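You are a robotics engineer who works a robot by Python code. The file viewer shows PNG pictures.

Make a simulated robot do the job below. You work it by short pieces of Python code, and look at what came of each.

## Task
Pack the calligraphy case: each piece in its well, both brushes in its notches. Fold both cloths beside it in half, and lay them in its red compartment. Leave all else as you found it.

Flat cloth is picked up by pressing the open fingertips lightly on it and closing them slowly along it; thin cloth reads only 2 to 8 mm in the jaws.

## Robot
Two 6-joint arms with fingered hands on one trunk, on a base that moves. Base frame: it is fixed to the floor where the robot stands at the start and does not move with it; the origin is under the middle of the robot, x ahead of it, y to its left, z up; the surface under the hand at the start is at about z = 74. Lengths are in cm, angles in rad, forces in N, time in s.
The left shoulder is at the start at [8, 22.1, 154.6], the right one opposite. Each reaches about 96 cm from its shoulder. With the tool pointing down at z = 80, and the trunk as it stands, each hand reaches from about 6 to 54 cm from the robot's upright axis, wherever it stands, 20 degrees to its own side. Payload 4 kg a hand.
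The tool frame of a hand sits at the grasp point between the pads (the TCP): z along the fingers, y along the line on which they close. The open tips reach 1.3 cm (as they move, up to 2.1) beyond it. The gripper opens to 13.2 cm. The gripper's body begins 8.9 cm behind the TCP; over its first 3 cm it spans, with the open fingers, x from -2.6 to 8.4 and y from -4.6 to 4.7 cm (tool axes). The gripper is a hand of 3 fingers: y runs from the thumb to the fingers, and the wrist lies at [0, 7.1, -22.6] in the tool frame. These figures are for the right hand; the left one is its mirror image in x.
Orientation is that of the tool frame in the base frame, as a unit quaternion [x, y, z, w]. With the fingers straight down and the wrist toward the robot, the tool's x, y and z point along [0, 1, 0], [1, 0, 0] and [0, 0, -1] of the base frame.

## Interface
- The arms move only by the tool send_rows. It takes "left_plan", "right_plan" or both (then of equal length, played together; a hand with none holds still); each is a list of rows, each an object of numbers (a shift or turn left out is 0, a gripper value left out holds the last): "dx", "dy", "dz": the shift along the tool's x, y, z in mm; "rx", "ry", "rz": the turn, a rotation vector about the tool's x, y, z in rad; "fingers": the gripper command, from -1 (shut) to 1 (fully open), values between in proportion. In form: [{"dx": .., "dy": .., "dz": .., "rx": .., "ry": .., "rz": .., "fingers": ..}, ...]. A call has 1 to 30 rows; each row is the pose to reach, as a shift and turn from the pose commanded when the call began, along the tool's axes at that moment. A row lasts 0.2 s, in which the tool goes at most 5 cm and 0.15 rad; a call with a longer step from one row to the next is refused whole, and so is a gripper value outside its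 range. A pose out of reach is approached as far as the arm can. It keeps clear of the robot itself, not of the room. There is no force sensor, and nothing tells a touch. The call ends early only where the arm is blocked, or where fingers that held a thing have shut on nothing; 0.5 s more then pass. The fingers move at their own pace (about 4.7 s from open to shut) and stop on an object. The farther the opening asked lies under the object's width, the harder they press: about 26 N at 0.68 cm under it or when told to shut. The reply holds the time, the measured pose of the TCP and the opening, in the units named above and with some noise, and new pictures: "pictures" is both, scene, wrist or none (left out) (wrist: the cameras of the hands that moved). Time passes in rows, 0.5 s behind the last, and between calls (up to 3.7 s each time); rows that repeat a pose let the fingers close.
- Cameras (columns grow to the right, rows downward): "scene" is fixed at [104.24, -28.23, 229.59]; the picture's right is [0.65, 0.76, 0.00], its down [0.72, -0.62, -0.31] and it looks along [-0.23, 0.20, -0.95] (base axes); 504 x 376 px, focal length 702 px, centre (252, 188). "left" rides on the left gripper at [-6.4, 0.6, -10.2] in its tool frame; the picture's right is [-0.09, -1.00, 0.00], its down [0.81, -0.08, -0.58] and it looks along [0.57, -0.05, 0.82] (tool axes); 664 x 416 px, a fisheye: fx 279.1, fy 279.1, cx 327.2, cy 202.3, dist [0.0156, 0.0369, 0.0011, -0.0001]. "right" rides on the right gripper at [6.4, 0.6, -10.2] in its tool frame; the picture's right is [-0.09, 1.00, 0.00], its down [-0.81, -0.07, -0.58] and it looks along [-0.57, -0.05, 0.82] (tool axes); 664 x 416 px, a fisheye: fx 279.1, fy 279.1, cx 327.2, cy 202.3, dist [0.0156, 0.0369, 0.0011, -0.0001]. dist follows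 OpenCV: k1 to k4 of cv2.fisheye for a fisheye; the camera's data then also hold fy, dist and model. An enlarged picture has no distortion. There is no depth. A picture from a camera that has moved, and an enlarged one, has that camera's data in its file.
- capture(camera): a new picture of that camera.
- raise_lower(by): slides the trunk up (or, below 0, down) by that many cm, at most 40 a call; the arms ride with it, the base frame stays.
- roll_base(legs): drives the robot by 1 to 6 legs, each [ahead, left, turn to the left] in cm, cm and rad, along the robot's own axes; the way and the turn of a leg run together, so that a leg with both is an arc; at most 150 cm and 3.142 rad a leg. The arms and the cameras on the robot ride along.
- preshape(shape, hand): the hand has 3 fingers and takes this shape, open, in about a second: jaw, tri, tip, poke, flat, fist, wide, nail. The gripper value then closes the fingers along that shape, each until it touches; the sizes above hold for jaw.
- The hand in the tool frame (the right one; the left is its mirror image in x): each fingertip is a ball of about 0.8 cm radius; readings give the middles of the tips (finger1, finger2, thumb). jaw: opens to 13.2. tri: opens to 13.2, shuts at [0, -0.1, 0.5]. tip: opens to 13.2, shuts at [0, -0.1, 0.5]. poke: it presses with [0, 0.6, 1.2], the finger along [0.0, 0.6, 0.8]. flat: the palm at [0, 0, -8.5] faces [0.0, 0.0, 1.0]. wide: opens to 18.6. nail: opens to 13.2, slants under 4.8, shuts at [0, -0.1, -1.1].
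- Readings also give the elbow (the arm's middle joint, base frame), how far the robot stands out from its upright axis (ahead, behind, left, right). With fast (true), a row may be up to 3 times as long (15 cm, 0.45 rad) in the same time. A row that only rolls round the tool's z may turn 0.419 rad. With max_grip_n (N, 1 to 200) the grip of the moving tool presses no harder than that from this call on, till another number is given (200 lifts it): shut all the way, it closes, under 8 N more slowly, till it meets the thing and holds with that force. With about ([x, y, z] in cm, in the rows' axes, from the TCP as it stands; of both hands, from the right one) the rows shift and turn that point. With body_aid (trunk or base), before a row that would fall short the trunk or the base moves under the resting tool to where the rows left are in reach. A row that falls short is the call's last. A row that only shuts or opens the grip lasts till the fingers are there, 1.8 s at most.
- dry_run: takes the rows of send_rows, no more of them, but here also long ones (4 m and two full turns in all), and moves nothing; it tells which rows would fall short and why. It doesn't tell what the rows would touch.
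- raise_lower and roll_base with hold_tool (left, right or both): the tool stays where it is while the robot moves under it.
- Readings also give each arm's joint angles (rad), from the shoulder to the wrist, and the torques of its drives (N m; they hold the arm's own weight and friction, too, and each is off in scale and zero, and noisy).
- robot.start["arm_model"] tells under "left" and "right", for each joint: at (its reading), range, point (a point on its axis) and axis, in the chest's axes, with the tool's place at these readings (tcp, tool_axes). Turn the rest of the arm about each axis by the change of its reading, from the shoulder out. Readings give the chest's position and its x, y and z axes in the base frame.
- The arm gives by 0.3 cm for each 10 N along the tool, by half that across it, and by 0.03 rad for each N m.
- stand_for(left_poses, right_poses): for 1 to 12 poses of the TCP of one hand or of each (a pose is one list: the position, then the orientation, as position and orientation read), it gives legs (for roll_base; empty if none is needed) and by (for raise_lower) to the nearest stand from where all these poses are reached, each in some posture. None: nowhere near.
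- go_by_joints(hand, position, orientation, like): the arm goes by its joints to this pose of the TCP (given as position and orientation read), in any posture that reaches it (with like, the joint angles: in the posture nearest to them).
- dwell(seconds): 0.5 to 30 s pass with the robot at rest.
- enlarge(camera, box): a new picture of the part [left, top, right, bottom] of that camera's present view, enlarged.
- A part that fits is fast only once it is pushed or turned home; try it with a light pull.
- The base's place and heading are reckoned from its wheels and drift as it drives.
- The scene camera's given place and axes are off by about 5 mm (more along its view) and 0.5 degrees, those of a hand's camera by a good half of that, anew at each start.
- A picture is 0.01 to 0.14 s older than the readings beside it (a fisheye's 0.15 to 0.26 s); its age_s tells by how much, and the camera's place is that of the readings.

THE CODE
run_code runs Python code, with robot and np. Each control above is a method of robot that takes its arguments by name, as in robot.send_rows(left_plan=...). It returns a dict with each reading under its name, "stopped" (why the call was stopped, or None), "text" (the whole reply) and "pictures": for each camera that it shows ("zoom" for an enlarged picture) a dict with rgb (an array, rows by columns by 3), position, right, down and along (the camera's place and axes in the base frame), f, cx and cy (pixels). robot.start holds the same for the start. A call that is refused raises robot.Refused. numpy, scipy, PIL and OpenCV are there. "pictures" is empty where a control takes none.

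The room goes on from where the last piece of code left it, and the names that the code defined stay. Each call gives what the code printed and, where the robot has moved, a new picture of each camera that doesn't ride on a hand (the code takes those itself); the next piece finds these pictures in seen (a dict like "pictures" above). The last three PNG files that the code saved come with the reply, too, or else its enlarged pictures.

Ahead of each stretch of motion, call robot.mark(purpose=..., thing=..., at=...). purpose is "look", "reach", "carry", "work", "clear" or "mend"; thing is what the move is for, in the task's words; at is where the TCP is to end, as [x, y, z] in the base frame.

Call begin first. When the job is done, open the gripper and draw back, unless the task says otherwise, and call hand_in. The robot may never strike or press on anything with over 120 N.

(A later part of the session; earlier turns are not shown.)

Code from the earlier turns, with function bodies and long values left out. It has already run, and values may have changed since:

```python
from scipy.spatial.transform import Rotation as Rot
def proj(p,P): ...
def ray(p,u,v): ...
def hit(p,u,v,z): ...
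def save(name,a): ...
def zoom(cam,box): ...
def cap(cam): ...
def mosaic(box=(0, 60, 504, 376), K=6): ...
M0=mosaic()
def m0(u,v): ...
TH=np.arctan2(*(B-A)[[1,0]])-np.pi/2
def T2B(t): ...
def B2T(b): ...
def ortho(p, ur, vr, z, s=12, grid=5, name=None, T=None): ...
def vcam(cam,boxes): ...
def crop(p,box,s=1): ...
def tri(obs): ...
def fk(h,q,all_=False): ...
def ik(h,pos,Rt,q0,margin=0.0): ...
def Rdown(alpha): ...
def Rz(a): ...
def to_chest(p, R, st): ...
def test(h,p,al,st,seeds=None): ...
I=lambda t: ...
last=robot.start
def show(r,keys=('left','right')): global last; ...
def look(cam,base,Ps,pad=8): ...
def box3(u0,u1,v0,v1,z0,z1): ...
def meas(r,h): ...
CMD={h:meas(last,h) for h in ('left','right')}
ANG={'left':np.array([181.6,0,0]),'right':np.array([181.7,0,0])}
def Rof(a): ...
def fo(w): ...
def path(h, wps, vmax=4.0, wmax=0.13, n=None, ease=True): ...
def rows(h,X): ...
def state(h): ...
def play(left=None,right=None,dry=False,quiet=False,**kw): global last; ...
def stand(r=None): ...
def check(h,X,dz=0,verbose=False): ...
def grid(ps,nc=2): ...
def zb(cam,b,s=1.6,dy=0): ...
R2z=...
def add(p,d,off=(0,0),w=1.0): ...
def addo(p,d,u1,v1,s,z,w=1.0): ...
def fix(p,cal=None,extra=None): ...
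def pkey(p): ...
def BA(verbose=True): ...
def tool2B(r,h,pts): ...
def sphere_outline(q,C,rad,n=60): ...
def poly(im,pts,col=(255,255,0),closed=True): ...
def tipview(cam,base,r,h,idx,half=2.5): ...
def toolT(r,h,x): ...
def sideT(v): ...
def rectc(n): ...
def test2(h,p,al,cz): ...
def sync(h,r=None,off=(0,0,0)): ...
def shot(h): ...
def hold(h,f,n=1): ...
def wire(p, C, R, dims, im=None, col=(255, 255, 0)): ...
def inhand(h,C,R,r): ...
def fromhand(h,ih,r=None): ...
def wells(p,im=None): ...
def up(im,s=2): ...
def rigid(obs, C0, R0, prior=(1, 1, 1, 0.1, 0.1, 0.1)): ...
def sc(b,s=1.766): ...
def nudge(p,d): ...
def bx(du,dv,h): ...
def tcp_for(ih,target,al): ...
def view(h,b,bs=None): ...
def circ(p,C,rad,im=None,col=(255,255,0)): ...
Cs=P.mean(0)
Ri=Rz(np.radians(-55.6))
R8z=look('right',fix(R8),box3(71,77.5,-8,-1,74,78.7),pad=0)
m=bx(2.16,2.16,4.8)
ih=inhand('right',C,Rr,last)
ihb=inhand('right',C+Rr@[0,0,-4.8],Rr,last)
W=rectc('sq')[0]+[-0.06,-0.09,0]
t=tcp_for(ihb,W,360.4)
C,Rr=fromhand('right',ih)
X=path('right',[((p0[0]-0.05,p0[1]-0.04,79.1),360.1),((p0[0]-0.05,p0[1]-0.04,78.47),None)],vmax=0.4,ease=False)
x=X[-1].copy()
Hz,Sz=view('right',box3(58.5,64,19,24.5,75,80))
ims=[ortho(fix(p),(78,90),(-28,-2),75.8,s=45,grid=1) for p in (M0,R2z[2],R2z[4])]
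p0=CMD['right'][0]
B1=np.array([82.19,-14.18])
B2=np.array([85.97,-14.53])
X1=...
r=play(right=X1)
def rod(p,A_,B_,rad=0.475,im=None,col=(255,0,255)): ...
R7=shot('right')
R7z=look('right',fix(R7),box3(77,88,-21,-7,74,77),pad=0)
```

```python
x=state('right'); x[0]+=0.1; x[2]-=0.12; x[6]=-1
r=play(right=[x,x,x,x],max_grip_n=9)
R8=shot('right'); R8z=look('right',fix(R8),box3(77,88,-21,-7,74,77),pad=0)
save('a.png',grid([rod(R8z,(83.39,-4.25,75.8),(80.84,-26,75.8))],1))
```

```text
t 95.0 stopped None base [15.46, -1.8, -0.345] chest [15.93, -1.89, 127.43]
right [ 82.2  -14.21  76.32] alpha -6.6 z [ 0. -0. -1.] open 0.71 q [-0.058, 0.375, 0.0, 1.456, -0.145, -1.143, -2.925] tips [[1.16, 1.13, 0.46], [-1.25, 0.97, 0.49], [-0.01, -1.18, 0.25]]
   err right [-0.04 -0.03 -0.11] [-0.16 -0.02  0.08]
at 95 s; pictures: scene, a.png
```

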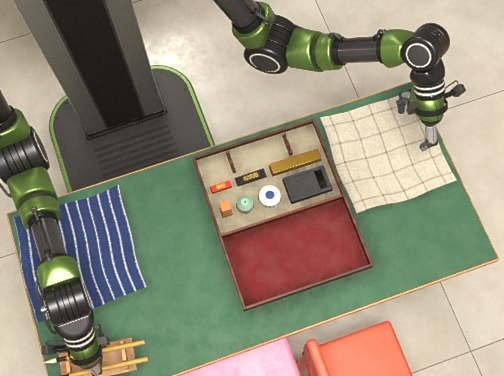

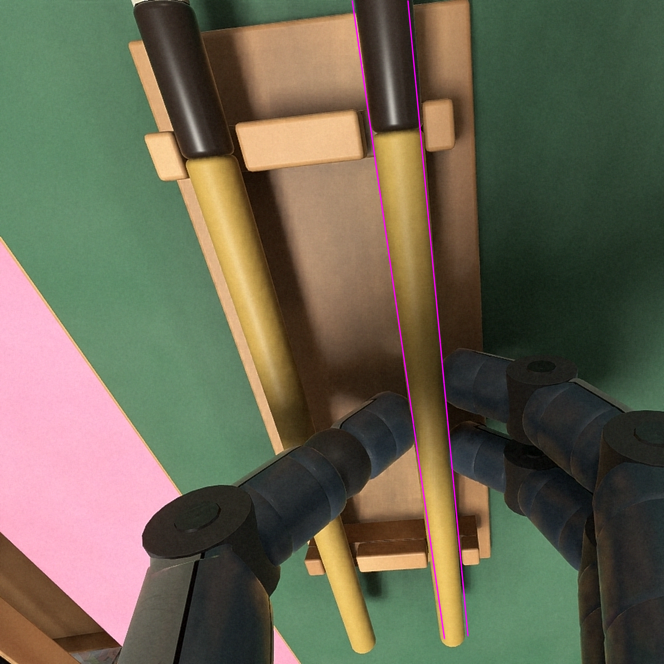

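```python
p0=CMD['right'][0]
robot.mark(purpose='carry',thing='first brush',at=list(T2B([49.16,33.35,77.2])))
X=path('right',[((p0[0],p0[1],78.6),None,None,2.6),((79.5,-10,82.5),(354,-1)),((62,14,83.3),(357.5,-10)),((50.5,31.3,81.8),(360.2,-17.5)),((49.16,33.3,79.1),(360.3,-18),None,1.8)])
check('right',X); r=play(right=X)
Hz,Sz=view('right',box3(45,55,25,42,75,79),box3(46,54,20,45,75,79))
Lp=shot('left'); Lz_=look('left',fix(Lp),box3(45,56,26,44,75,82),pad=0)
save('a.png',grid([Hz,Lz_])); save('b.png',up(Sz['rgb'],1.5))
```

```text
right n 20 worst 0.0 min [-1.08  0.3   0.    1.27 -0.37 -1.74 -2.93] max [-0.06  0.56  0.    1.78 -0.14 -1.15 -2.1 ]
t 99.5 stopped None base [15.46, -1.8, -0.345] chest [15.91, -1.7, 127.44]
right [49.15 33.32 78.89] alpha 0.3 z [-0.31 -0.01 -0.95] open 0.61 q [-1.082, 0.553, 0.0, 1.278, -0.347, -1.644, -2.096] tips [[1.18, 1.0, 0.45], [-1.25, 0.97, 0.49], [0.04, -1.23, 0.47]]
   err right [-0.01  0.02 -0.21] [-0.19 -0.16  0.06]
at 99 s; pictures: scene, a.png, b.png
```

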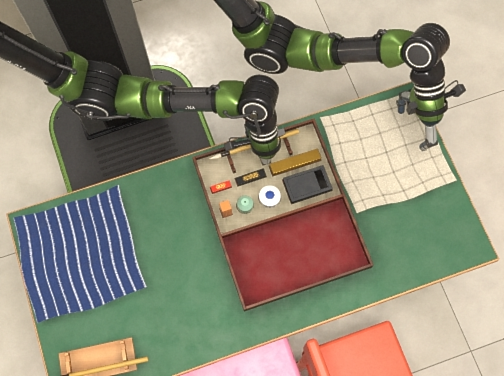

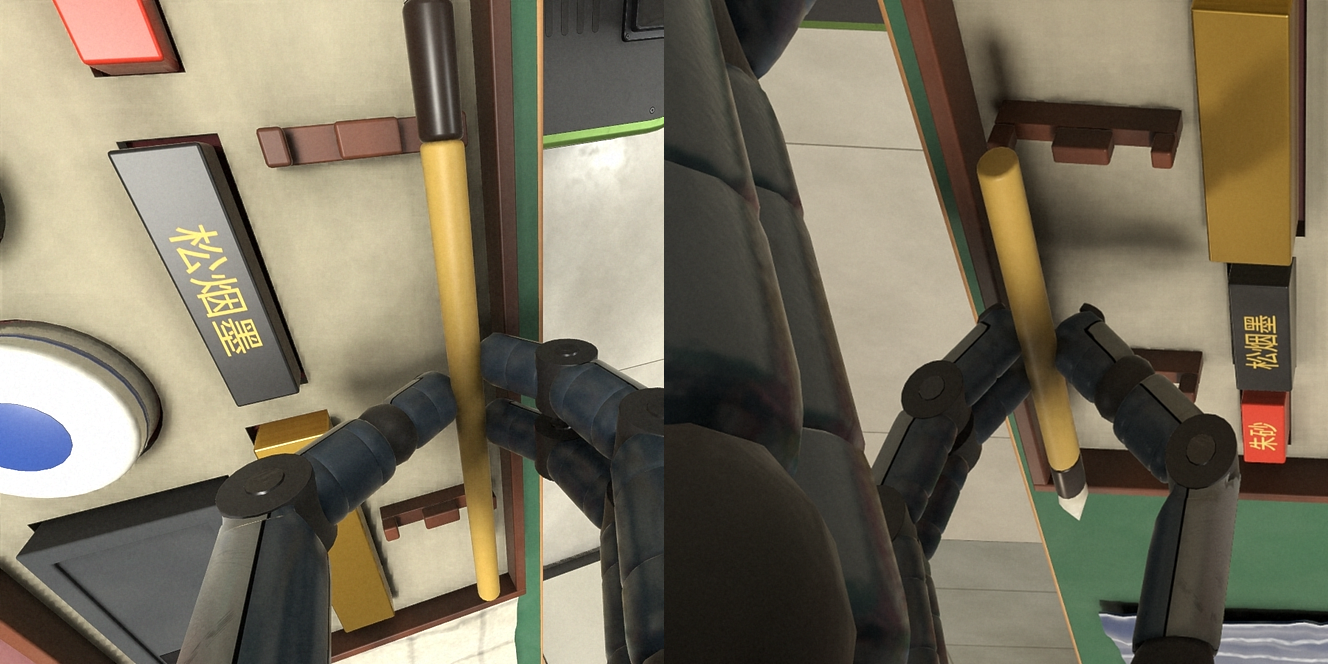

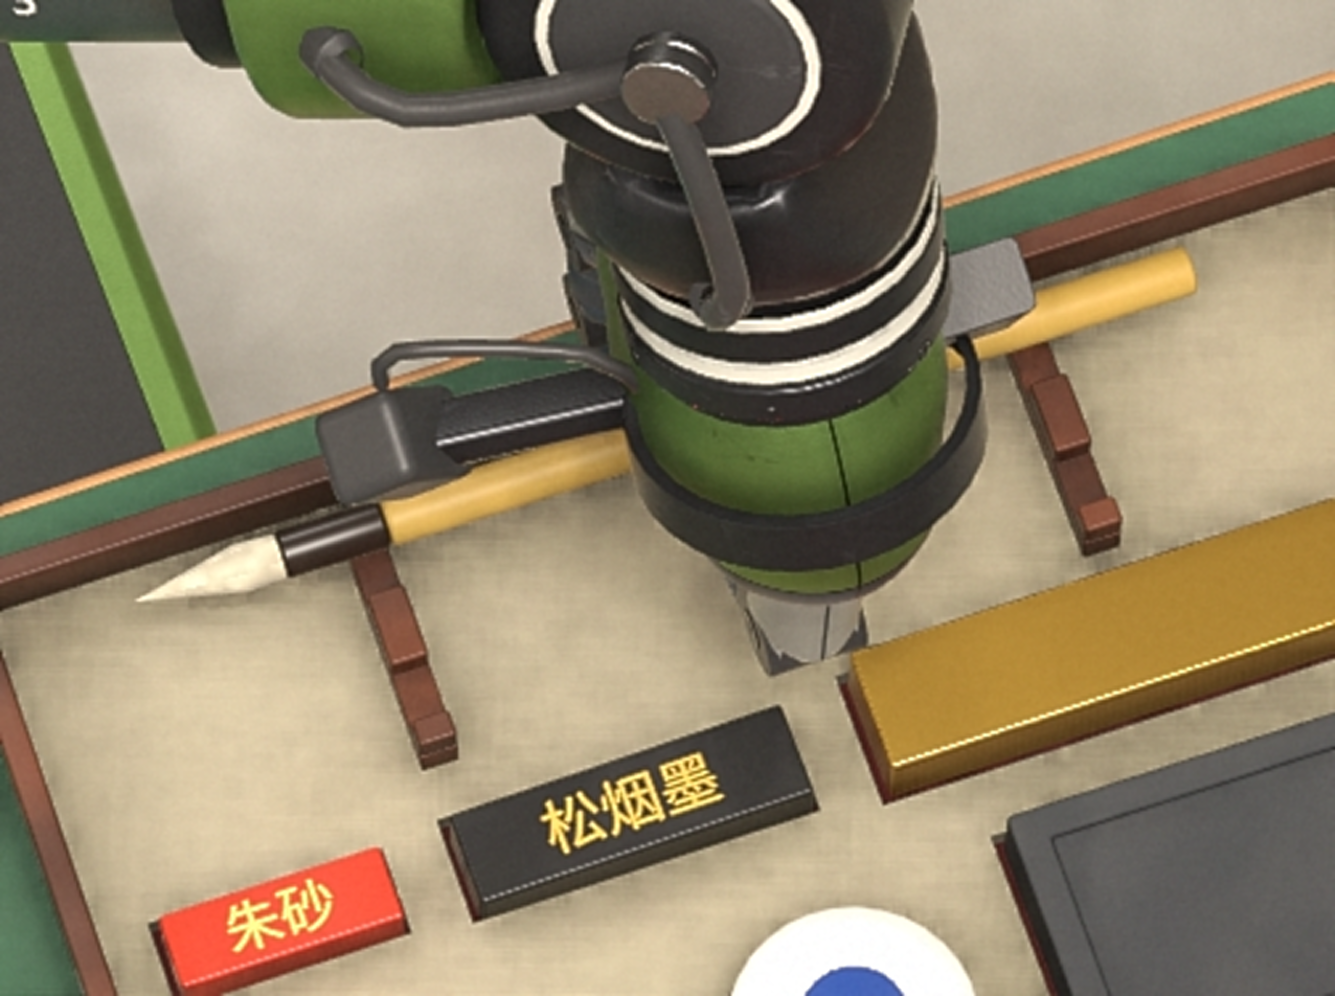

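```python
def T3(*o):
    X,e=tri([(fix(p),u,v) for p,u,v in o]); return B2T(X),np.round(e,2)
tip=T3((Sz,137/1.5,601/1.5),(Lz_,415,520)); end=T3((Sz,1190/1.5,271/1.5),(Lz_,333,163),(Hz,488,594)); jn=T3((Sz,386/1.5,523/1.5),(Lz_,402,466))
rR=T3((Sz,397/1.5,626/1.5),(Hz,368,140)); rL=T3((Sz,1059/1.5,415/1.5),(Lz_,416,155),(Hz,442,520))
print(tip,end,jn,rR,rL,sep='\n')
sideT2=lambda v:sideT(v)
a=ortho(fix(Lz_),(74,86),(43,57),0,s=50,grid=1,T=sideT(35.3)); b=ortho(fix(Lz_),(74,86),(43,57),0,s=50,grid=1,T=sideT(40.8))
save('a.png',grid([a,b]))
```

```text
(array([49.09, 21.55, 78.61]), array([0.05, 0.05]))
(array([49.27, 43.39, 78.73]), array([0.12, 0.08, 0.1 ]))
(array([49.27, 26.65, 78.96]), array([0.04, 0.04]))
(array([50.28, 26.44, 75.84]), array([0.01, 0.01]))
(array([50.43, 40.36, 76.4 ]), array([0.12, 0.06, 0.08]))
at 99 s; pictures: a.png
```

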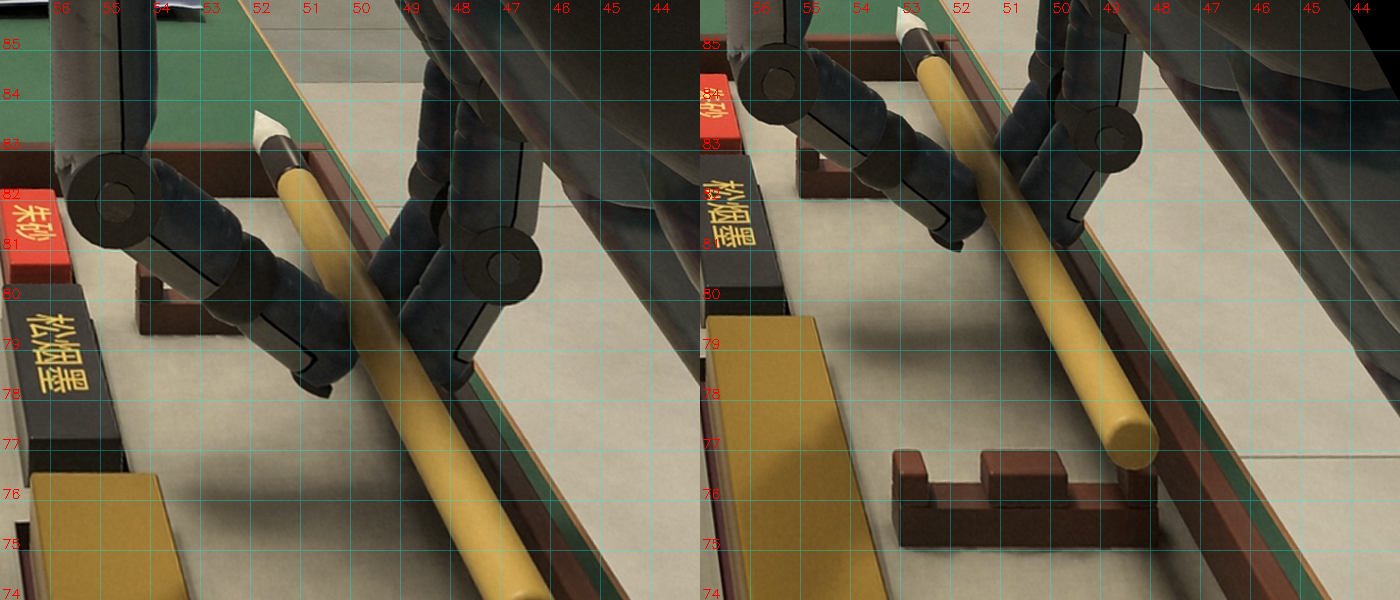

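```python
p0=CMD['right'][0]
X=path('right',[((p0[0]-0.17,p0[1],78.2),(361.1,-18)),((p0[0]-0.17,p0[1],77.17),(361.1,-18),None,1.4)],vmax=0.7,ease=False)
r=play(right=X+[X[-1]]); print(r['right_joint torques'])
Hz,Sz=view('right',box3(45,55,25,42,75,78),box3(46,54,20,45,75,79))
Lp=shot('left'); Lz_=look('left',fix(Lp),box3(45,54,30,44,75,79),pad=0)
save('a.png',grid([Hz,Lz_]))
```

```text
t 100.6 stopped None base [15.46, -1.8, -0.345] chest [15.91, -1.71, 127.44]
right [49.   33.35 77.  ] alpha 0.8 z [-0.31 -0.01 -0.95] open 0.61 q [-1.084, 0.546, 0.0, 1.234, -0.346, -1.597, -2.086] tips [[1.18, 1.0, 0.45], [-1.25, 0.97, 0.49], [0.04, -1.23, 0.47]]
   err right [ 0.01  0.05 -0.17] [-0.27 -0.2  -0.21]
[0.1, 16.4, -0.79, 6.37, -0.09, 0.2, 0.2]
at 101 s; pictures: scene, a.png
```

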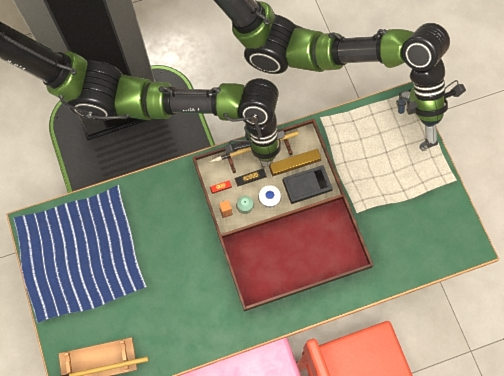

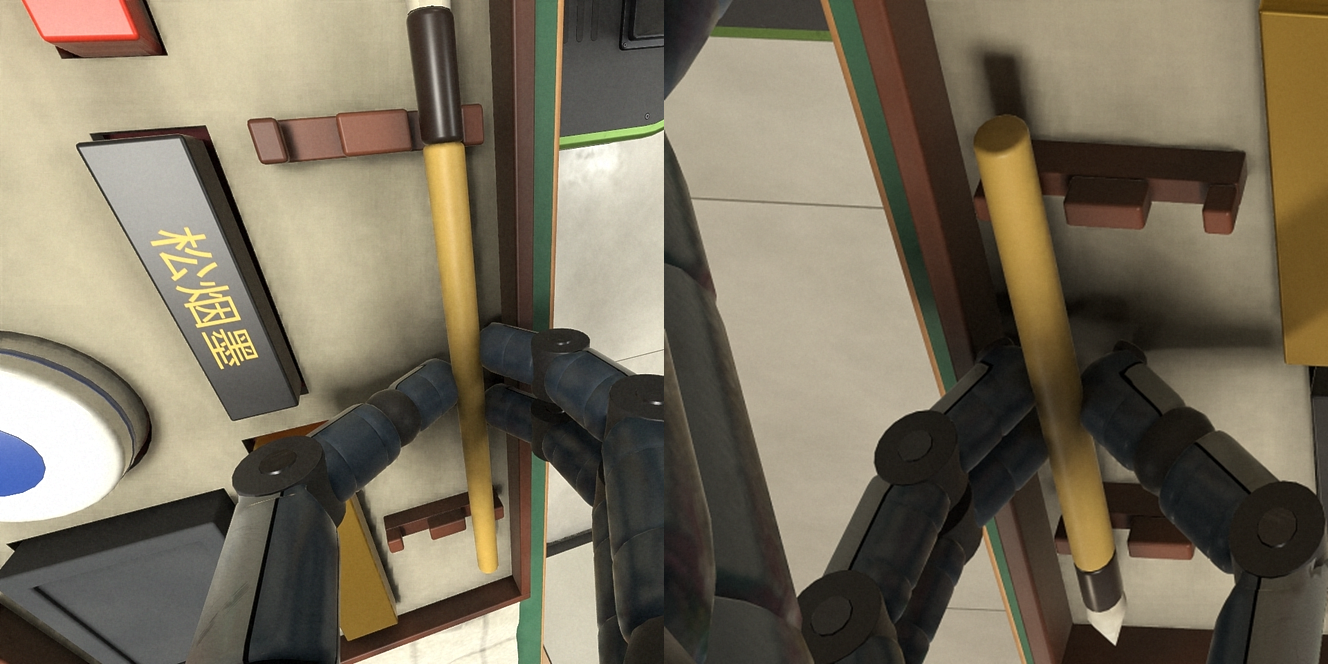

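```python
robot.mark(purpose='clear',thing='first brush',at=list(T2B([50,33.3,80])))
r=play(right=hold('right',fo(1.45),3)); print(r['right_joint torques'])
Hz,Sz=view('right',box3(45,55,25,42,75,78),box3(46,54,20,45,75,79))
Lp=shot('left'); Lz_=look('left',fix(Lp),box3(45,54,30,44,75,79),pad=0)
save('a.png',grid([Hz,Lz_]))
Sb=sc(box3(79,89,-26,-3,74,76)); save('b.png',ortho(fix(Sb),(78,90),(-28,-2),75.8,s=45,grid=1))
```

```text
t 102.0 stopped None base [15.46, -1.8, -0.345] chest [15.91, -1.72, 127.44]
right [49.07 33.33 77.06] alpha 0.8 z [-0.3  -0.01 -0.95] open 1.46 q [-1.084, 0.546, 0.0, 1.236, -0.346, -1.597, -2.086] tips [[1.24, 1.43, 0.47], [-1.18, 1.35, 0.52], [-0.03, -1.46, 0.38]]
   err right [ 0.08  0.03 -0.11] [-0.17 -0.26 -0.23]
[-0.85, 15.57, -0.87, 6.08, 0.04, -0.04, 0.19]
at 103 s; pictures: scene, a.png, b.png
```

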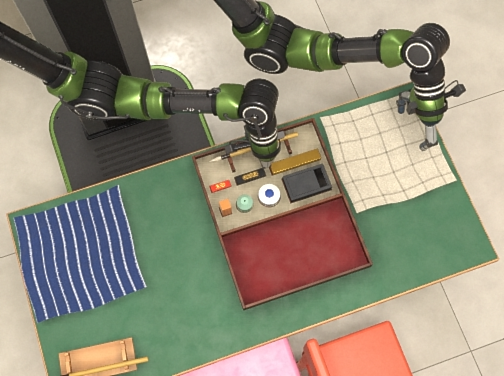

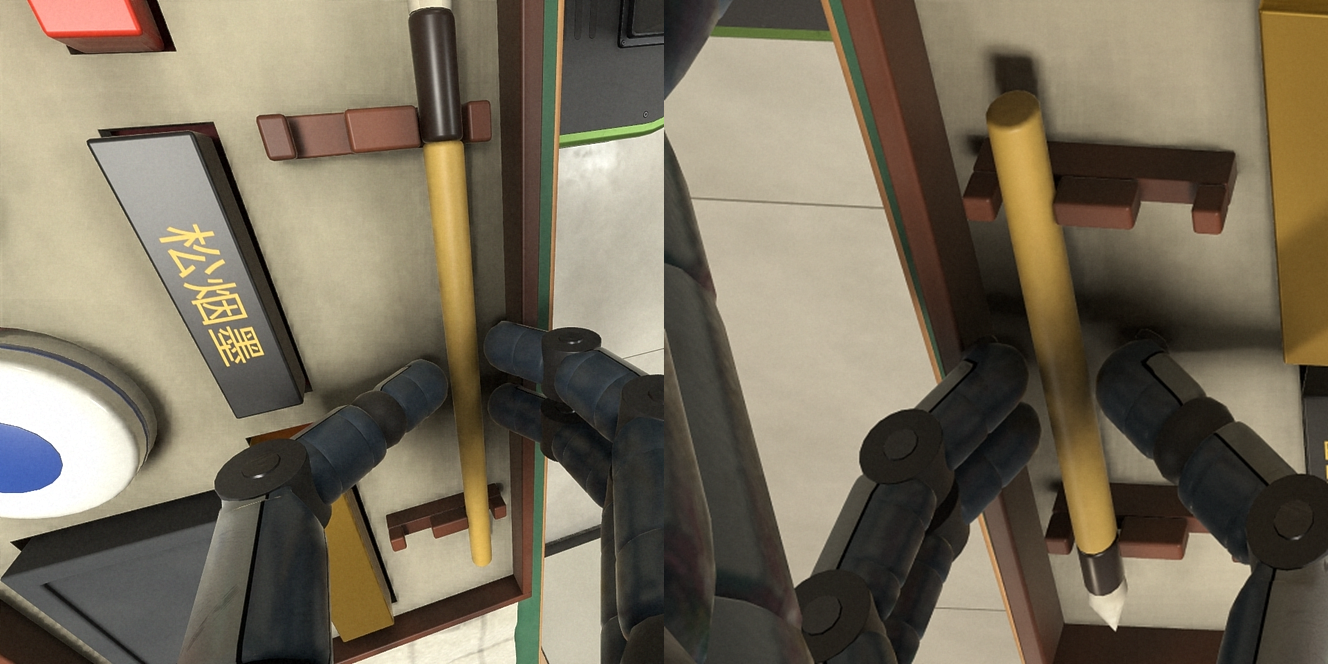

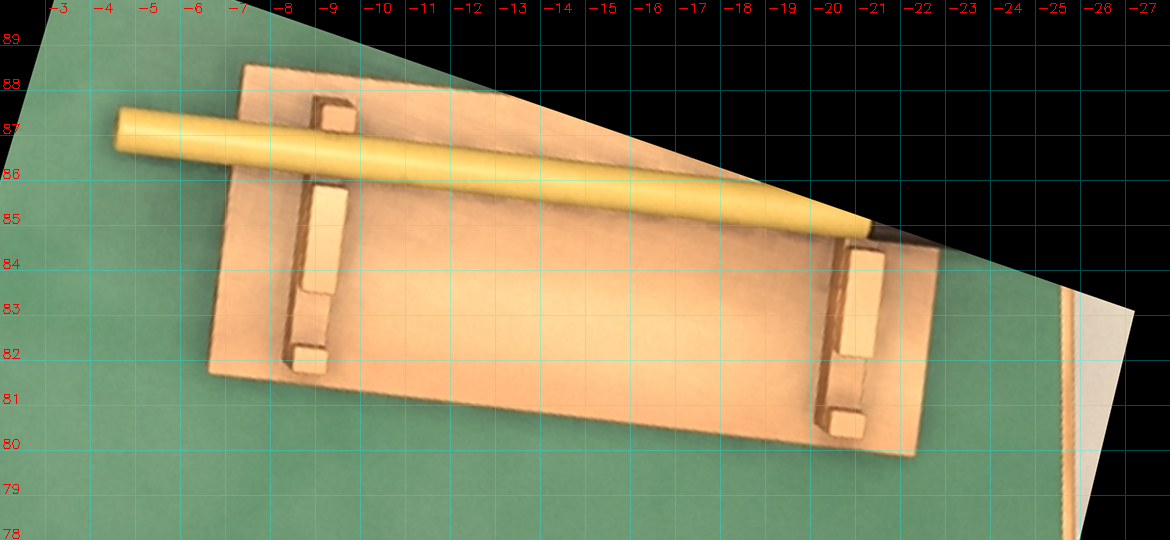

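```python
p0=CMD['right'][0]
robot.mark(purpose='reach',thing='second brush',at=list(T2B([*B2,76.35])))
X1=path('right',[((p0[0]+0.7,p0[1],79.4),None,None,2.2),((53,28.5,83),(360,-15),fo(2.0)),((68,8,83.3),(356.5,-7)),((84.3,-12.3,81.5),(353.6,-0.5),fo(2.0)),((B2[0]+0.05,B2[1],79.3),(353.3,0),fo(2.0)),((B2[0]+0.05,B2[1],76.45),(353.3,0),None,2.6)])
check('right',X1)
r=play(right=X1); print(r['right_joint torques'])
R7=shot('right'); R7z=look('right',fix(R7),box3(80,91,-21,-7,74,77),pad=0)
Sc=sc(box3(46,58,19,47,75,77),2.6)
save('a.png',grid([rod(R7z,(87.13,-4.6,75.8),(84.58,-26.4,75.8))],1)); save('b.png',ortho(fix(Sc),(45,58),(18,49),76.45,s=45,grid=1))
```

```text
right n 21 worst 0.0 min [-1.07  0.34  0.    1.24 -0.38 -1.73 -2.94] max [-0.04  0.56  0.    1.74 -0.13 -1.07 -2.1 ]
t 107.4 stopped None base [15.46, -1.8, -0.345] chest [15.94, -1.9, 127.44]
right [ 86.02 -14.56  76.36] alpha -6.6 z [-0.01 -0.   -1.  ] open 1.94 q [-0.045, 0.487, 0.0, 1.283, -0.14, -1.087, -2.932] tips [[1.23, 1.86, 0.65], [-1.14, 1.8, 0.54], [0.02, -1.87, 0.43]]
   err right [-0.   -0.03 -0.09] [-0.2   0.3   0.08]
[-0.79, 16.89, -0.92, 7.03, -0.2, 0.65, 0.23]
at 107 s; pictures: scene, a.png, b.png
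```

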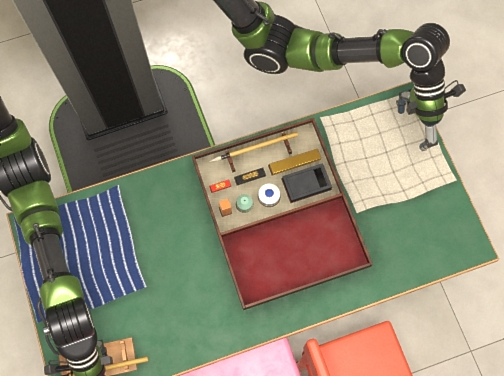

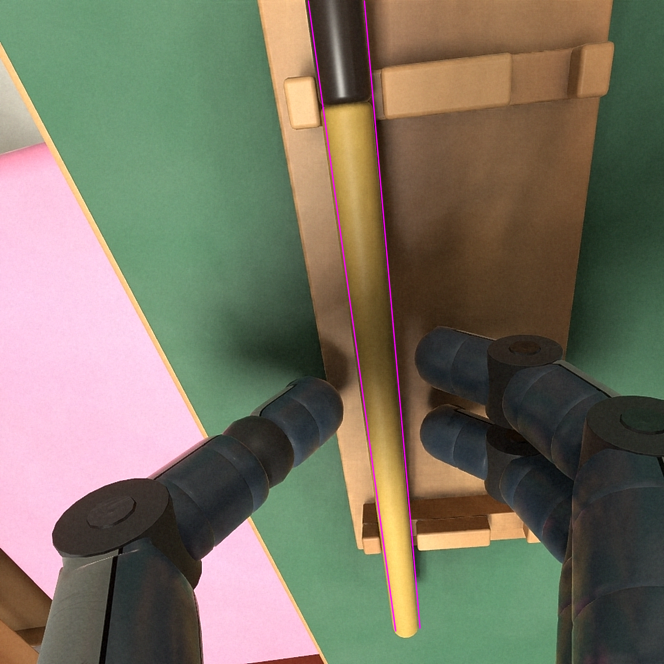

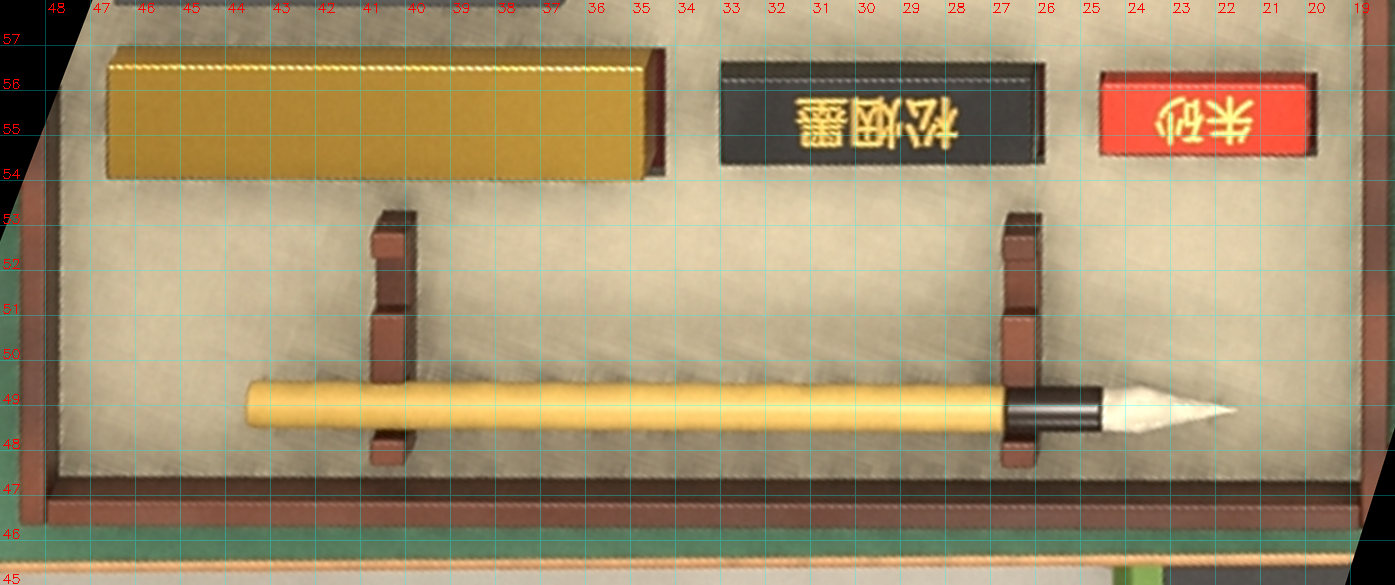

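```python
x=state('right'); x[6]=-1
r=play(right=[x,x,x],max_grip_n=9)
assert 0.4<r['right_opening']<1.1
p0=CMD['right'][0]
robot.mark(purpose='carry',thing='second brush',at=list(T2B([51.65,33.35,77.1])))
X=path('right',[((p0[0],p0[1],78.6),None,None,2.6),((83,-10.5,82.5),(354,-1)),((64,14,83.3),(357.5,-8)),((53,31.3,81.8),(360.2,-14.6)),((51.62,33.3,78.7),(360.3,-15),None,1.8)])
check('right',X); r=play(right=X)
Hz,Sz=view('right',box3(47,57,25,42,75,79),box3(47,55,20,45,75,79))
Lp=shot('left'); Lz_=look('left',fix(Lp),box3(47,56,26,44,75,81),pad=0)
save('a.png',grid([Hz,Lz_])); save('b.png',up(Sz['rgb'],1.5))
```

```text
t 108.9 stopped None base [15.46, -1.8, -0.345] chest [15.94, -1.89, 127.44]
right [ 86.01 -14.54  76.38] alpha -6.6 z [-0.01 -0.   -1.  ] open 0.54 q [-0.045, 0.487, 0.0, 1.283, -0.14, -1.087, -2.93] tips [[1.17, 1.03, 0.55], [-1.3, 1.08, 0.44], [-0.03, -1.11, 0.39]]
   err right [-0.01 -0.01 -0.07] [-0.2   0.3   0.08]
right n 20 worst 0.0 min [-1.06  0.34  0.    1.23 -0.39 -1.69 -2.93] max [-0.05  0.58  0.    1.74 -0.14 -1.09 -2.11]
t 113.4 stopped None base [15.46, -1.8, -0.345] chest [15.91, -1.7, 127.44]
right [51.64 33.32 78.55] alpha -0.0 z [-0.26 -0.   -0.97] open 0.54 q [-1.061, 0.567, 0.0, 1.243, -0.387, -1.593, -2.103] tips [[1.17, 1.03, 0.55], [-1.3, 1.08, 0.44], [-0.03, -1.11, 0.39]]
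   err right [ 0.02  0.02 -0.15] [-0.11 -0.06 -0.28]
at 113 s; pictures: scene, a.png, b.png
```

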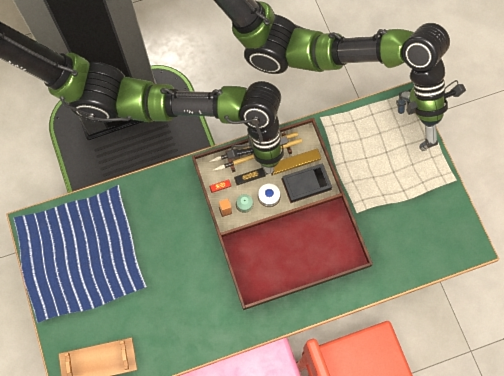

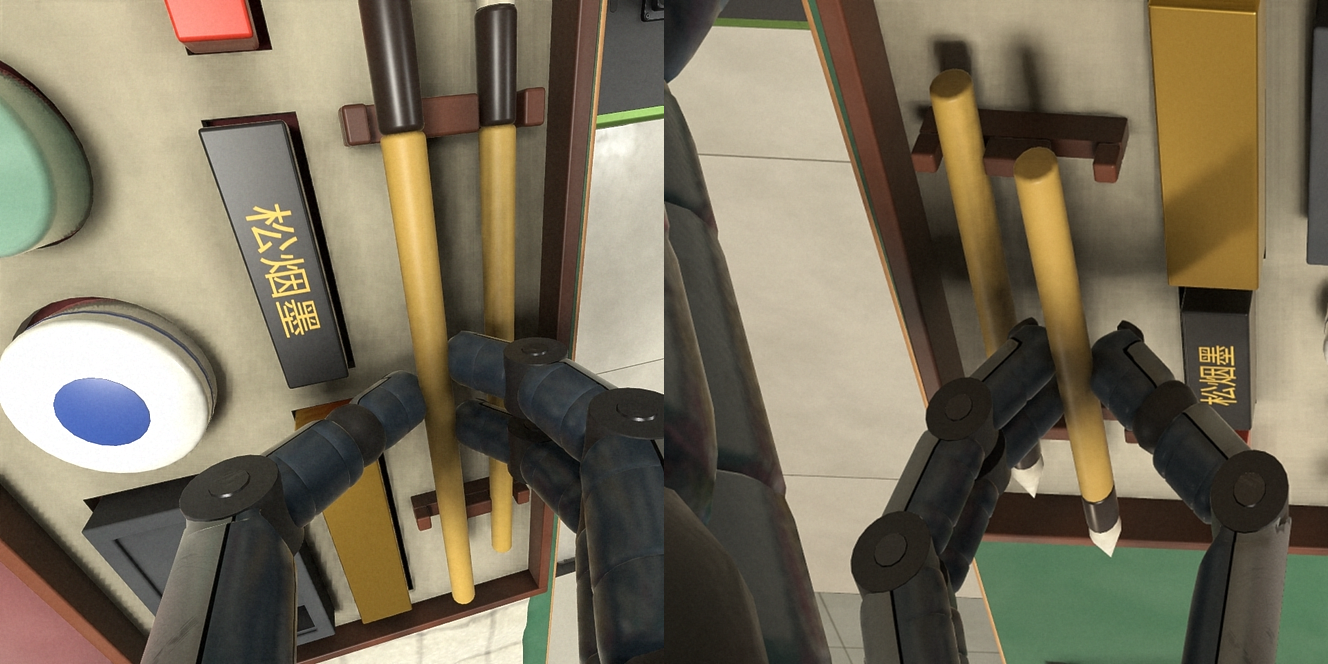

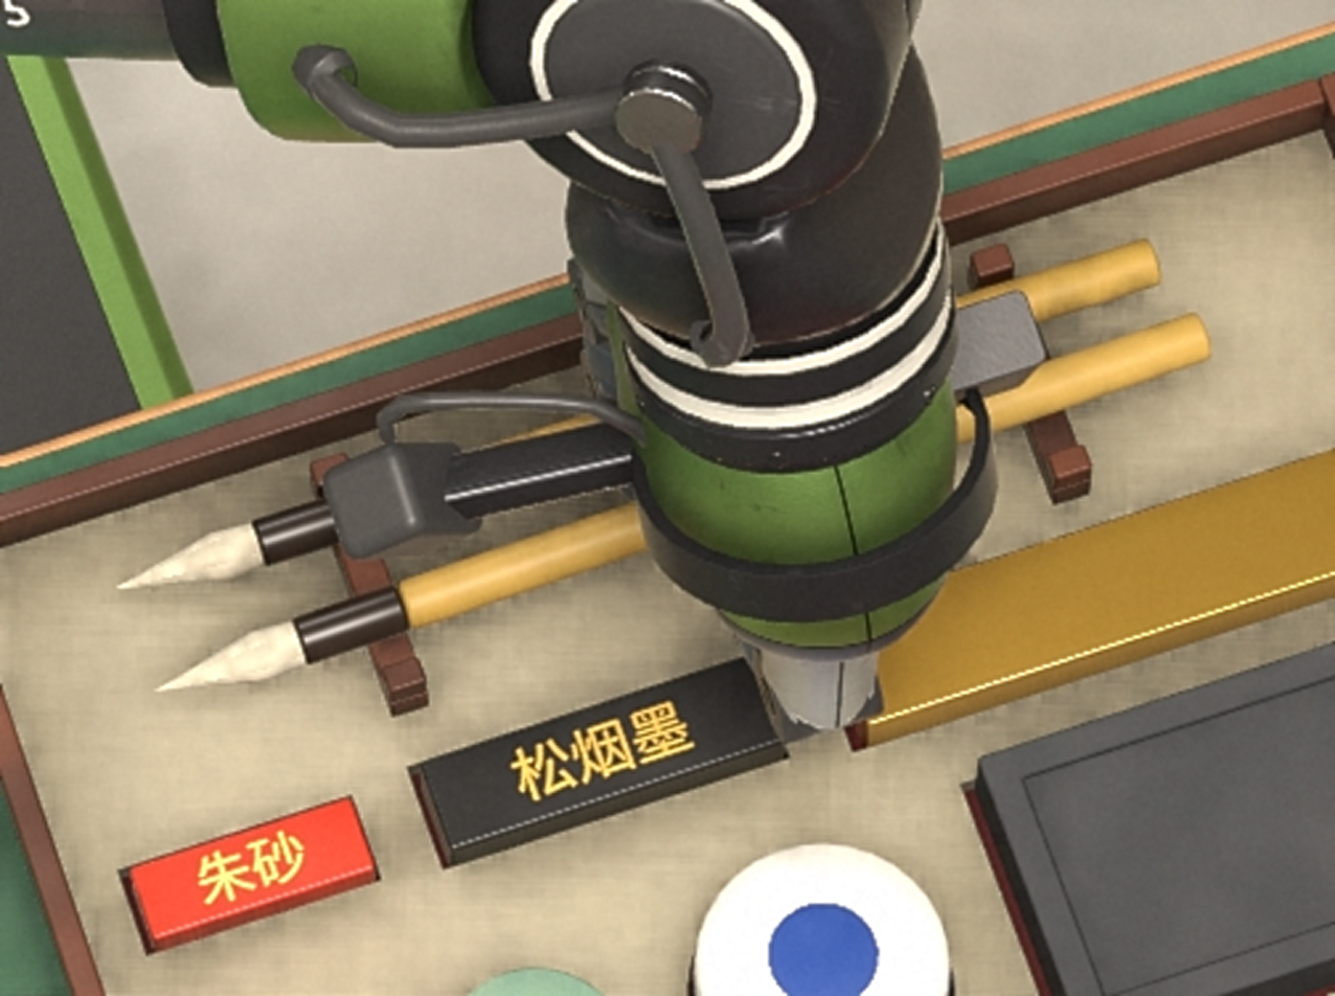

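```python
print(T3((Sz,156/1.5,690/1.5),(Lz_,446,557)),T3((Sz,1204/1.5,335/1.5),(Lz_,372,163),(Hz,463,596)),sep='\n')
print('first',T3((Sz,117/1.5,588/1.5),(Lz_,370,498)),T3((Sz,1154/1.5,260/1.5),(Lz_,287,84),(Hz,502,546)),sep='\n')
```

```text
(array([51.73, 21.53, 78.05]), array([0.06, 0.06]))
(array([51.5 , 43.43, 78.29]), array([0.09, 0.05, 0.08]))
first
(array([48.81, 21.57, 76.38]), array([0.06, 0.06]))
(array([48.89, 43.46, 76.28]), array([0.09, 0.04, 0.08]))
at 113 s; pictures: none, as the robot has not moved
```

```python
p0=CMD['right'][0]
X=path('right',[((p0[0]-0.06,p0[1],78.1),(359.7,-15)),((p0[0]-0.06,p0[1],77.36),(359.6,-15),None,1.4)],vmax=0.6,ease=False)
x=X[-1].copy(); x[6]=fo(1.3)
r=play(right=X+[X[-1],x,x]); print(r['right_joint torques'])
Hz,Sz=view('right',box3(47,57,25,42,75,78),box3(47,55,20,45,75,79))
Lp=shot('left'); Lz_=look('left',fix(Lp),box3(47,55,30,44,75,79),pad=0)
save('a.png',grid([Hz,Lz_]))
```

```text
t 115.6 stopped None base [15.46, -1.8, -0.345] chest [15.91, -1.71, 127.44]
right [51.56 33.31 77.19] alpha -0.4 z [-0.26  0.   -0.97] open 1.22 q [-1.061, 0.564, 0.0, 1.211, -0.389, -1.564, -2.082] tips [[1.28, 1.49, 0.53], [-1.18, 1.49, 0.51], [0.02, -1.52, 0.36]]
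   err right [ 0.    0.01 -0.17] [-0.07 -0.12 -0.  ]
[-0.44, 17.44, -0.52, 6.78, -0.23, 0.23, 0.21]
at 116 s; pictures: scene, a.png
```

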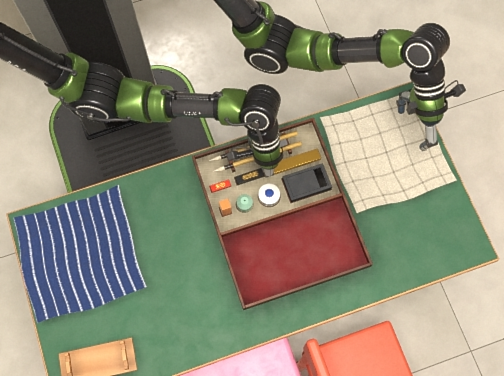

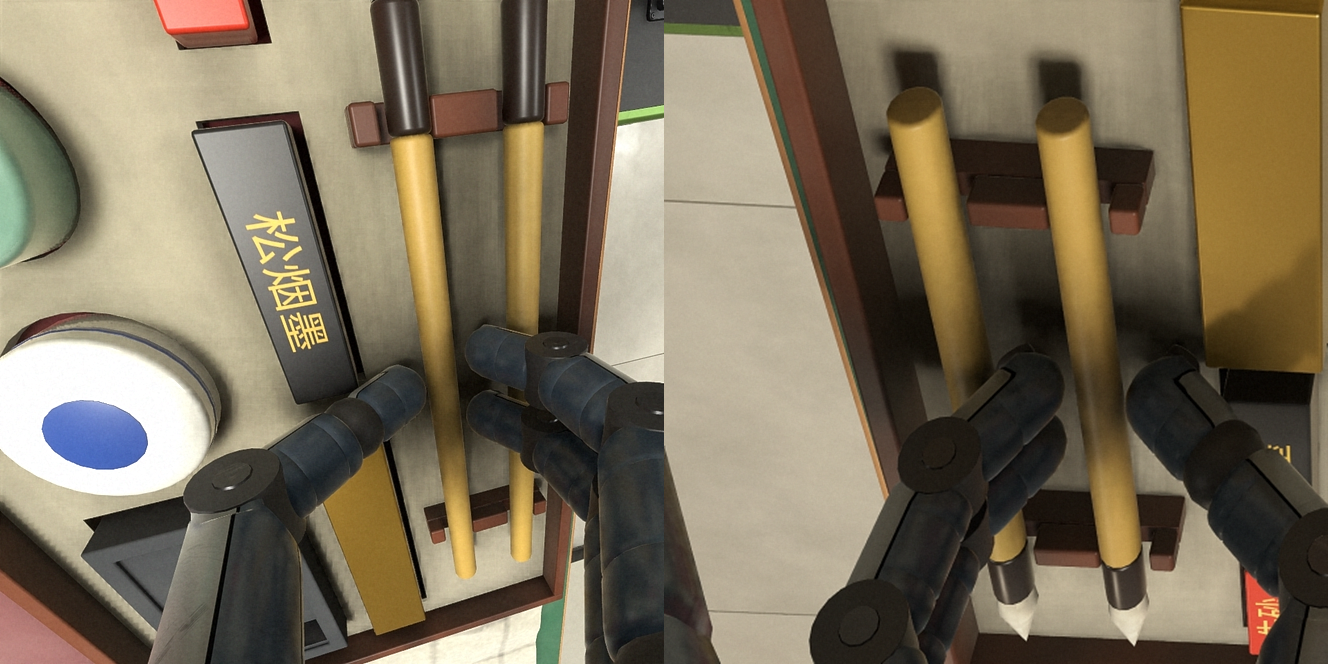

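```python
a=ortho(fix(M0),(44,75),(47,78),74.1,s=22,grid=2); b=ortho(fix(M0),(44,75),(-28,3),74.1,s=22,grid=2)
save('a.png',grid([a,b]))
def test3(h,p,al,bu,bv,cz):
    cc=np.array([bu+0.55,bv,cz]); pc=np.array(p)-cc; Rc=Rof(al); s=1 if h=='left' else -1
    q,e=ik(h,pc,Rc,[0.5*s,0.7,0,0.9,0.5*s,-1.3,2.3*s]); return np.r_[q[[0,3,4,5,6]],e]
for cz in (127.4,):
  for nm,bv,vc,poses in [('cream',25,62.2,[((59.5,75.6),(0,0)),((59.5,93),(0,0))]),('lay',10,33.5,[((75,93),(0,0)),((87,87.5),(0,0)),((87,87.5),(0,12)),((78,82),(0,12)),((70.3,76.3),(0,0)),((70.3,76.3),(0,12))]),('blue',-35,-13,[((59.5,75.6),(0,0)),((59.5,93),(0,0))])]:
    for (u,z),al in poses:
        print(nm,u,z,al,test3('left',(u,vc+8,z),al,14.4,bv,cz),test3('right',(u,vc-8,z),al,14.4,bv,cz))
```

```text
cream 59.5 75.6 (0, 0) [ 0.66  1.9   0.41 -1.35  2.51  0.  ] [-1.04  1.03 -0.61 -1.31 -2.04  0.  ]
cream 59.5 93 (0, 0) [ 0.66  2.19  0.42 -1.83  2.72  0.  ] [-1.04  1.36 -0.59 -1.67 -2.29  0.  ]
lay 75 93 (0, 0) [ 0.21  1.9   0.13 -1.64  2.99  0.  ] [-0.69  1.38 -0.42 -1.53 -2.56  0.  ]
lay 87 87.5 (0, 0) [ 0.16  1.35  0.11 -1.3   2.99  0.  ] [-0.58  0.59 -0.41 -1.06 -2.46  0.  ]
lay 87 87.5 (0, 12) [ 0.18  1.53  0.15 -1.13  2.97  0.  ] [-0.62  0.91 -0.56 -1.03 -2.41  0.  ]
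lay 78 82 (0, 12) [ 0.21  1.77  0.19 -1.11  2.93  0.  ] [-0.71  1.23 -0.6  -1.12 -2.36  0.  ]
lay 70.3 76.3 (0, 0) [ 0.23  1.8   0.15 -1.24  2.91  0.  ] [-0.75  1.26 -0.48 -1.24 -2.36  0.  ]
lay 70.3 76.3 (0, 12) [ 0.26  1.89  0.24 -1.01  2.85  0.  ] [-0.81  1.36 -0.68 -1.14 -2.24  0.  ]
blue 59.5 75.6 (0, 0) [ 0.26  2.09  0.17 -1.25  2.88  0.  ] [-0.88  1.61 -0.53 -1.4  -2.29  0.  ]
blue 59.5 93 (0, 0) [ 0.26  2.4   0.17 -1.81  2.98  0.  ] [-0.88  1.88 -0.53 -1.8  -2.52  0.  ]
at 116 s; pictures: a.png
```

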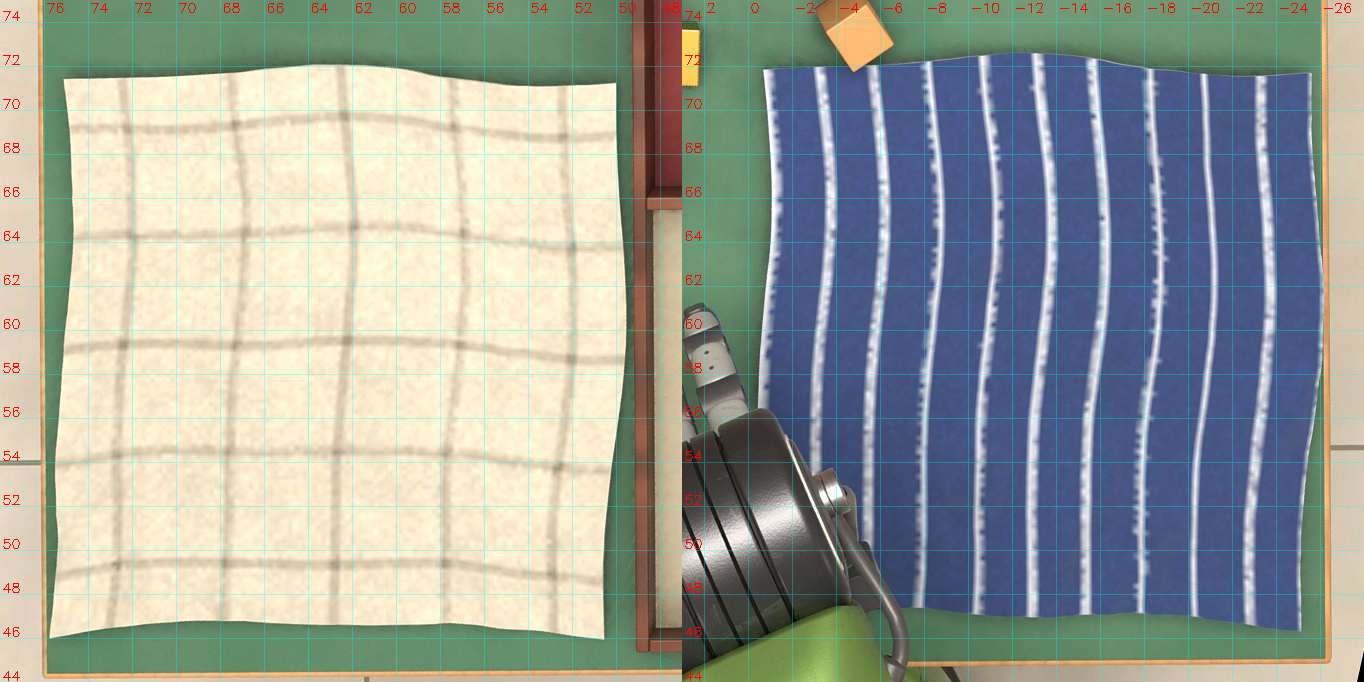

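```python
p0=CMD['right'][0]
XR=path('right',[((p0[0]+0.6,p0[1],79.5),None,None,2.2),((55,35,83.5),(360.5,-9),fo(3.2)),((60.8,38.7,84),(361.6,0),fo(5))])
XL=path('left',[((61.3,54.7,84),(361.6,0),fo(5))],n=len(XR))
check('left',XL); check('right',XR); play(XL,XR,dry=True)
```

```text
left n 7 worst 0.0 min [ 0.69  0.21  0.    1.73  0.42 -1.66  2.43] max [ 0.87  0.42  0.    1.92  0.52 -1.56  2.57]
right n 7 worst 0.0 min [-1.05  0.57  0.    0.96 -0.6  -1.62 -2.15] max [-1.04  0.79  0.    1.25 -0.38 -1.4  -2.09]
7 every row is in reach
left fingertips at the last pose, as now bent (base frame): [[73.1, 31.1, 83.4], [72.3, 28.8, 83.4], [81.7, 26.7, 83.5]]
right fingertips at the last pose, as now bent (base frame): [[69.0, 13.1, 83.3], [69.9, 15.3, 83.3], [72.2, 13.2, 83.4]]
at 116 s; pictures: scene
```

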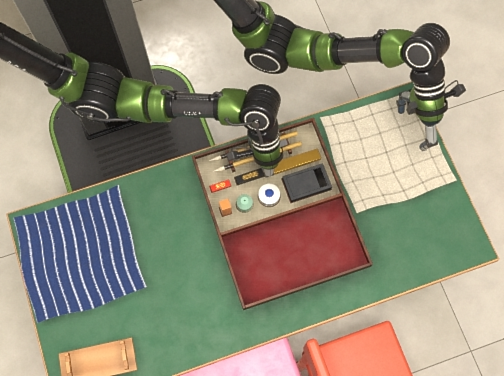

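```python
robot.mark(purpose='clear',thing='second brush',at=list(T2B([60.8,38.7,84])))
r=play(XL,XR)
def ride(fn,**kw):
    b={h:meas(last,h) for h in CMD}
    r=fn(**kw); show(r)
    for h in CMD:
        p,R=meas(r,h); D=R@b[h][1].T; dth=np.arctan2(D[1,0],D[0,0]); D=Rz(dth)
        CMD[h]=(p+D@(CMD[h][0]-b[h][0]),D@CMD[h][1]); ANG[h][0]+=np.degrees(dth)
    b_=r['robot x, y, heading']; print('base T',B2T([b_[0],b_[1],0]),np.degrees(b_[2]-TH)); return r
robot.mark(purpose='reach',thing='cream cloth',at=list(T2B([59.5,54.5,84])))
r=ride(robot.roll_base,legs=[[-0.4,17,-0.028]])
Lp=shot('left'); Rp=shot('right'); Sq=sc(box3(44,86,17,77,74,76),2.6)
a=ortho(fix(Lp),(44,75),(47,78),74.1,s=21,grid=2); b=ortho(fix(Rp),(44,75),(47,78),74.1,s=21,grid=2)
save('a.png',grid([a,b,Lp['rgb'],Rp['rgb']])); save('b.png',Sq['rgb'])
```

```text
t 117.6 stopped None base [15.46, -1.8, -0.345] chest [15.91, -1.73, 127.44]
left [61.29 54.7  83.88] alpha 1.8 z [-0. -0. -1.] open 5.0 q [0.698, 0.204, 0.0, 1.934, 0.422, -1.566, 2.571] tips [[-1.21, 3.24, 0.52], [1.27, 3.29, 0.5], [-0.03, -3.35, 0.39]]
right [60.83 38.76 83.87] alpha 1.8 z [ 0. -0. -1.] open 4.96 q [-1.056, 0.791, 0.0, 0.972, -0.606, -1.403, -2.096] tips [[1.18, 3.31, 0.47], [-1.2, 3.23, 0.51], [0.03, -3.43, 0.44]]
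   err left [-0.01  0.   -0.12] [-0.1   0.06  0.24]
   err right [ 0.03  0.06 -0.13] [-0.16 -0.03  0.24]
t 120.0 stopped None base [21.41, 14.44, -0.375] chest [21.57, 14.39, 127.44]
left [62.04 70.47 83.92] alpha 0.2 z [-0. -0. -1.] open 5.03 q [0.696, 0.204, 0.0, 1.934, 0.424, -1.567, 2.571] tips [[-1.21, 3.29, 0.42], [1.27, 3.29, 0.5], [-0.03, -3.35, 0.39]]
right [61.12 54.51 83.84] alpha 0.2 z [ 0. -0. -1.] open 4.96 q [-1.056, 0.789, 0.0, 0.976, -0.606, -1.403, -2.096] tips [[1.18, 3.31, 0.47], [-1.2, 3.23, 0.51], [0.03, -3.43, 0.44]]
base T [14.62 21.29  0.  ] 0.04764067089902001
at 120 s; pictures: scene, a.png, b.png
```

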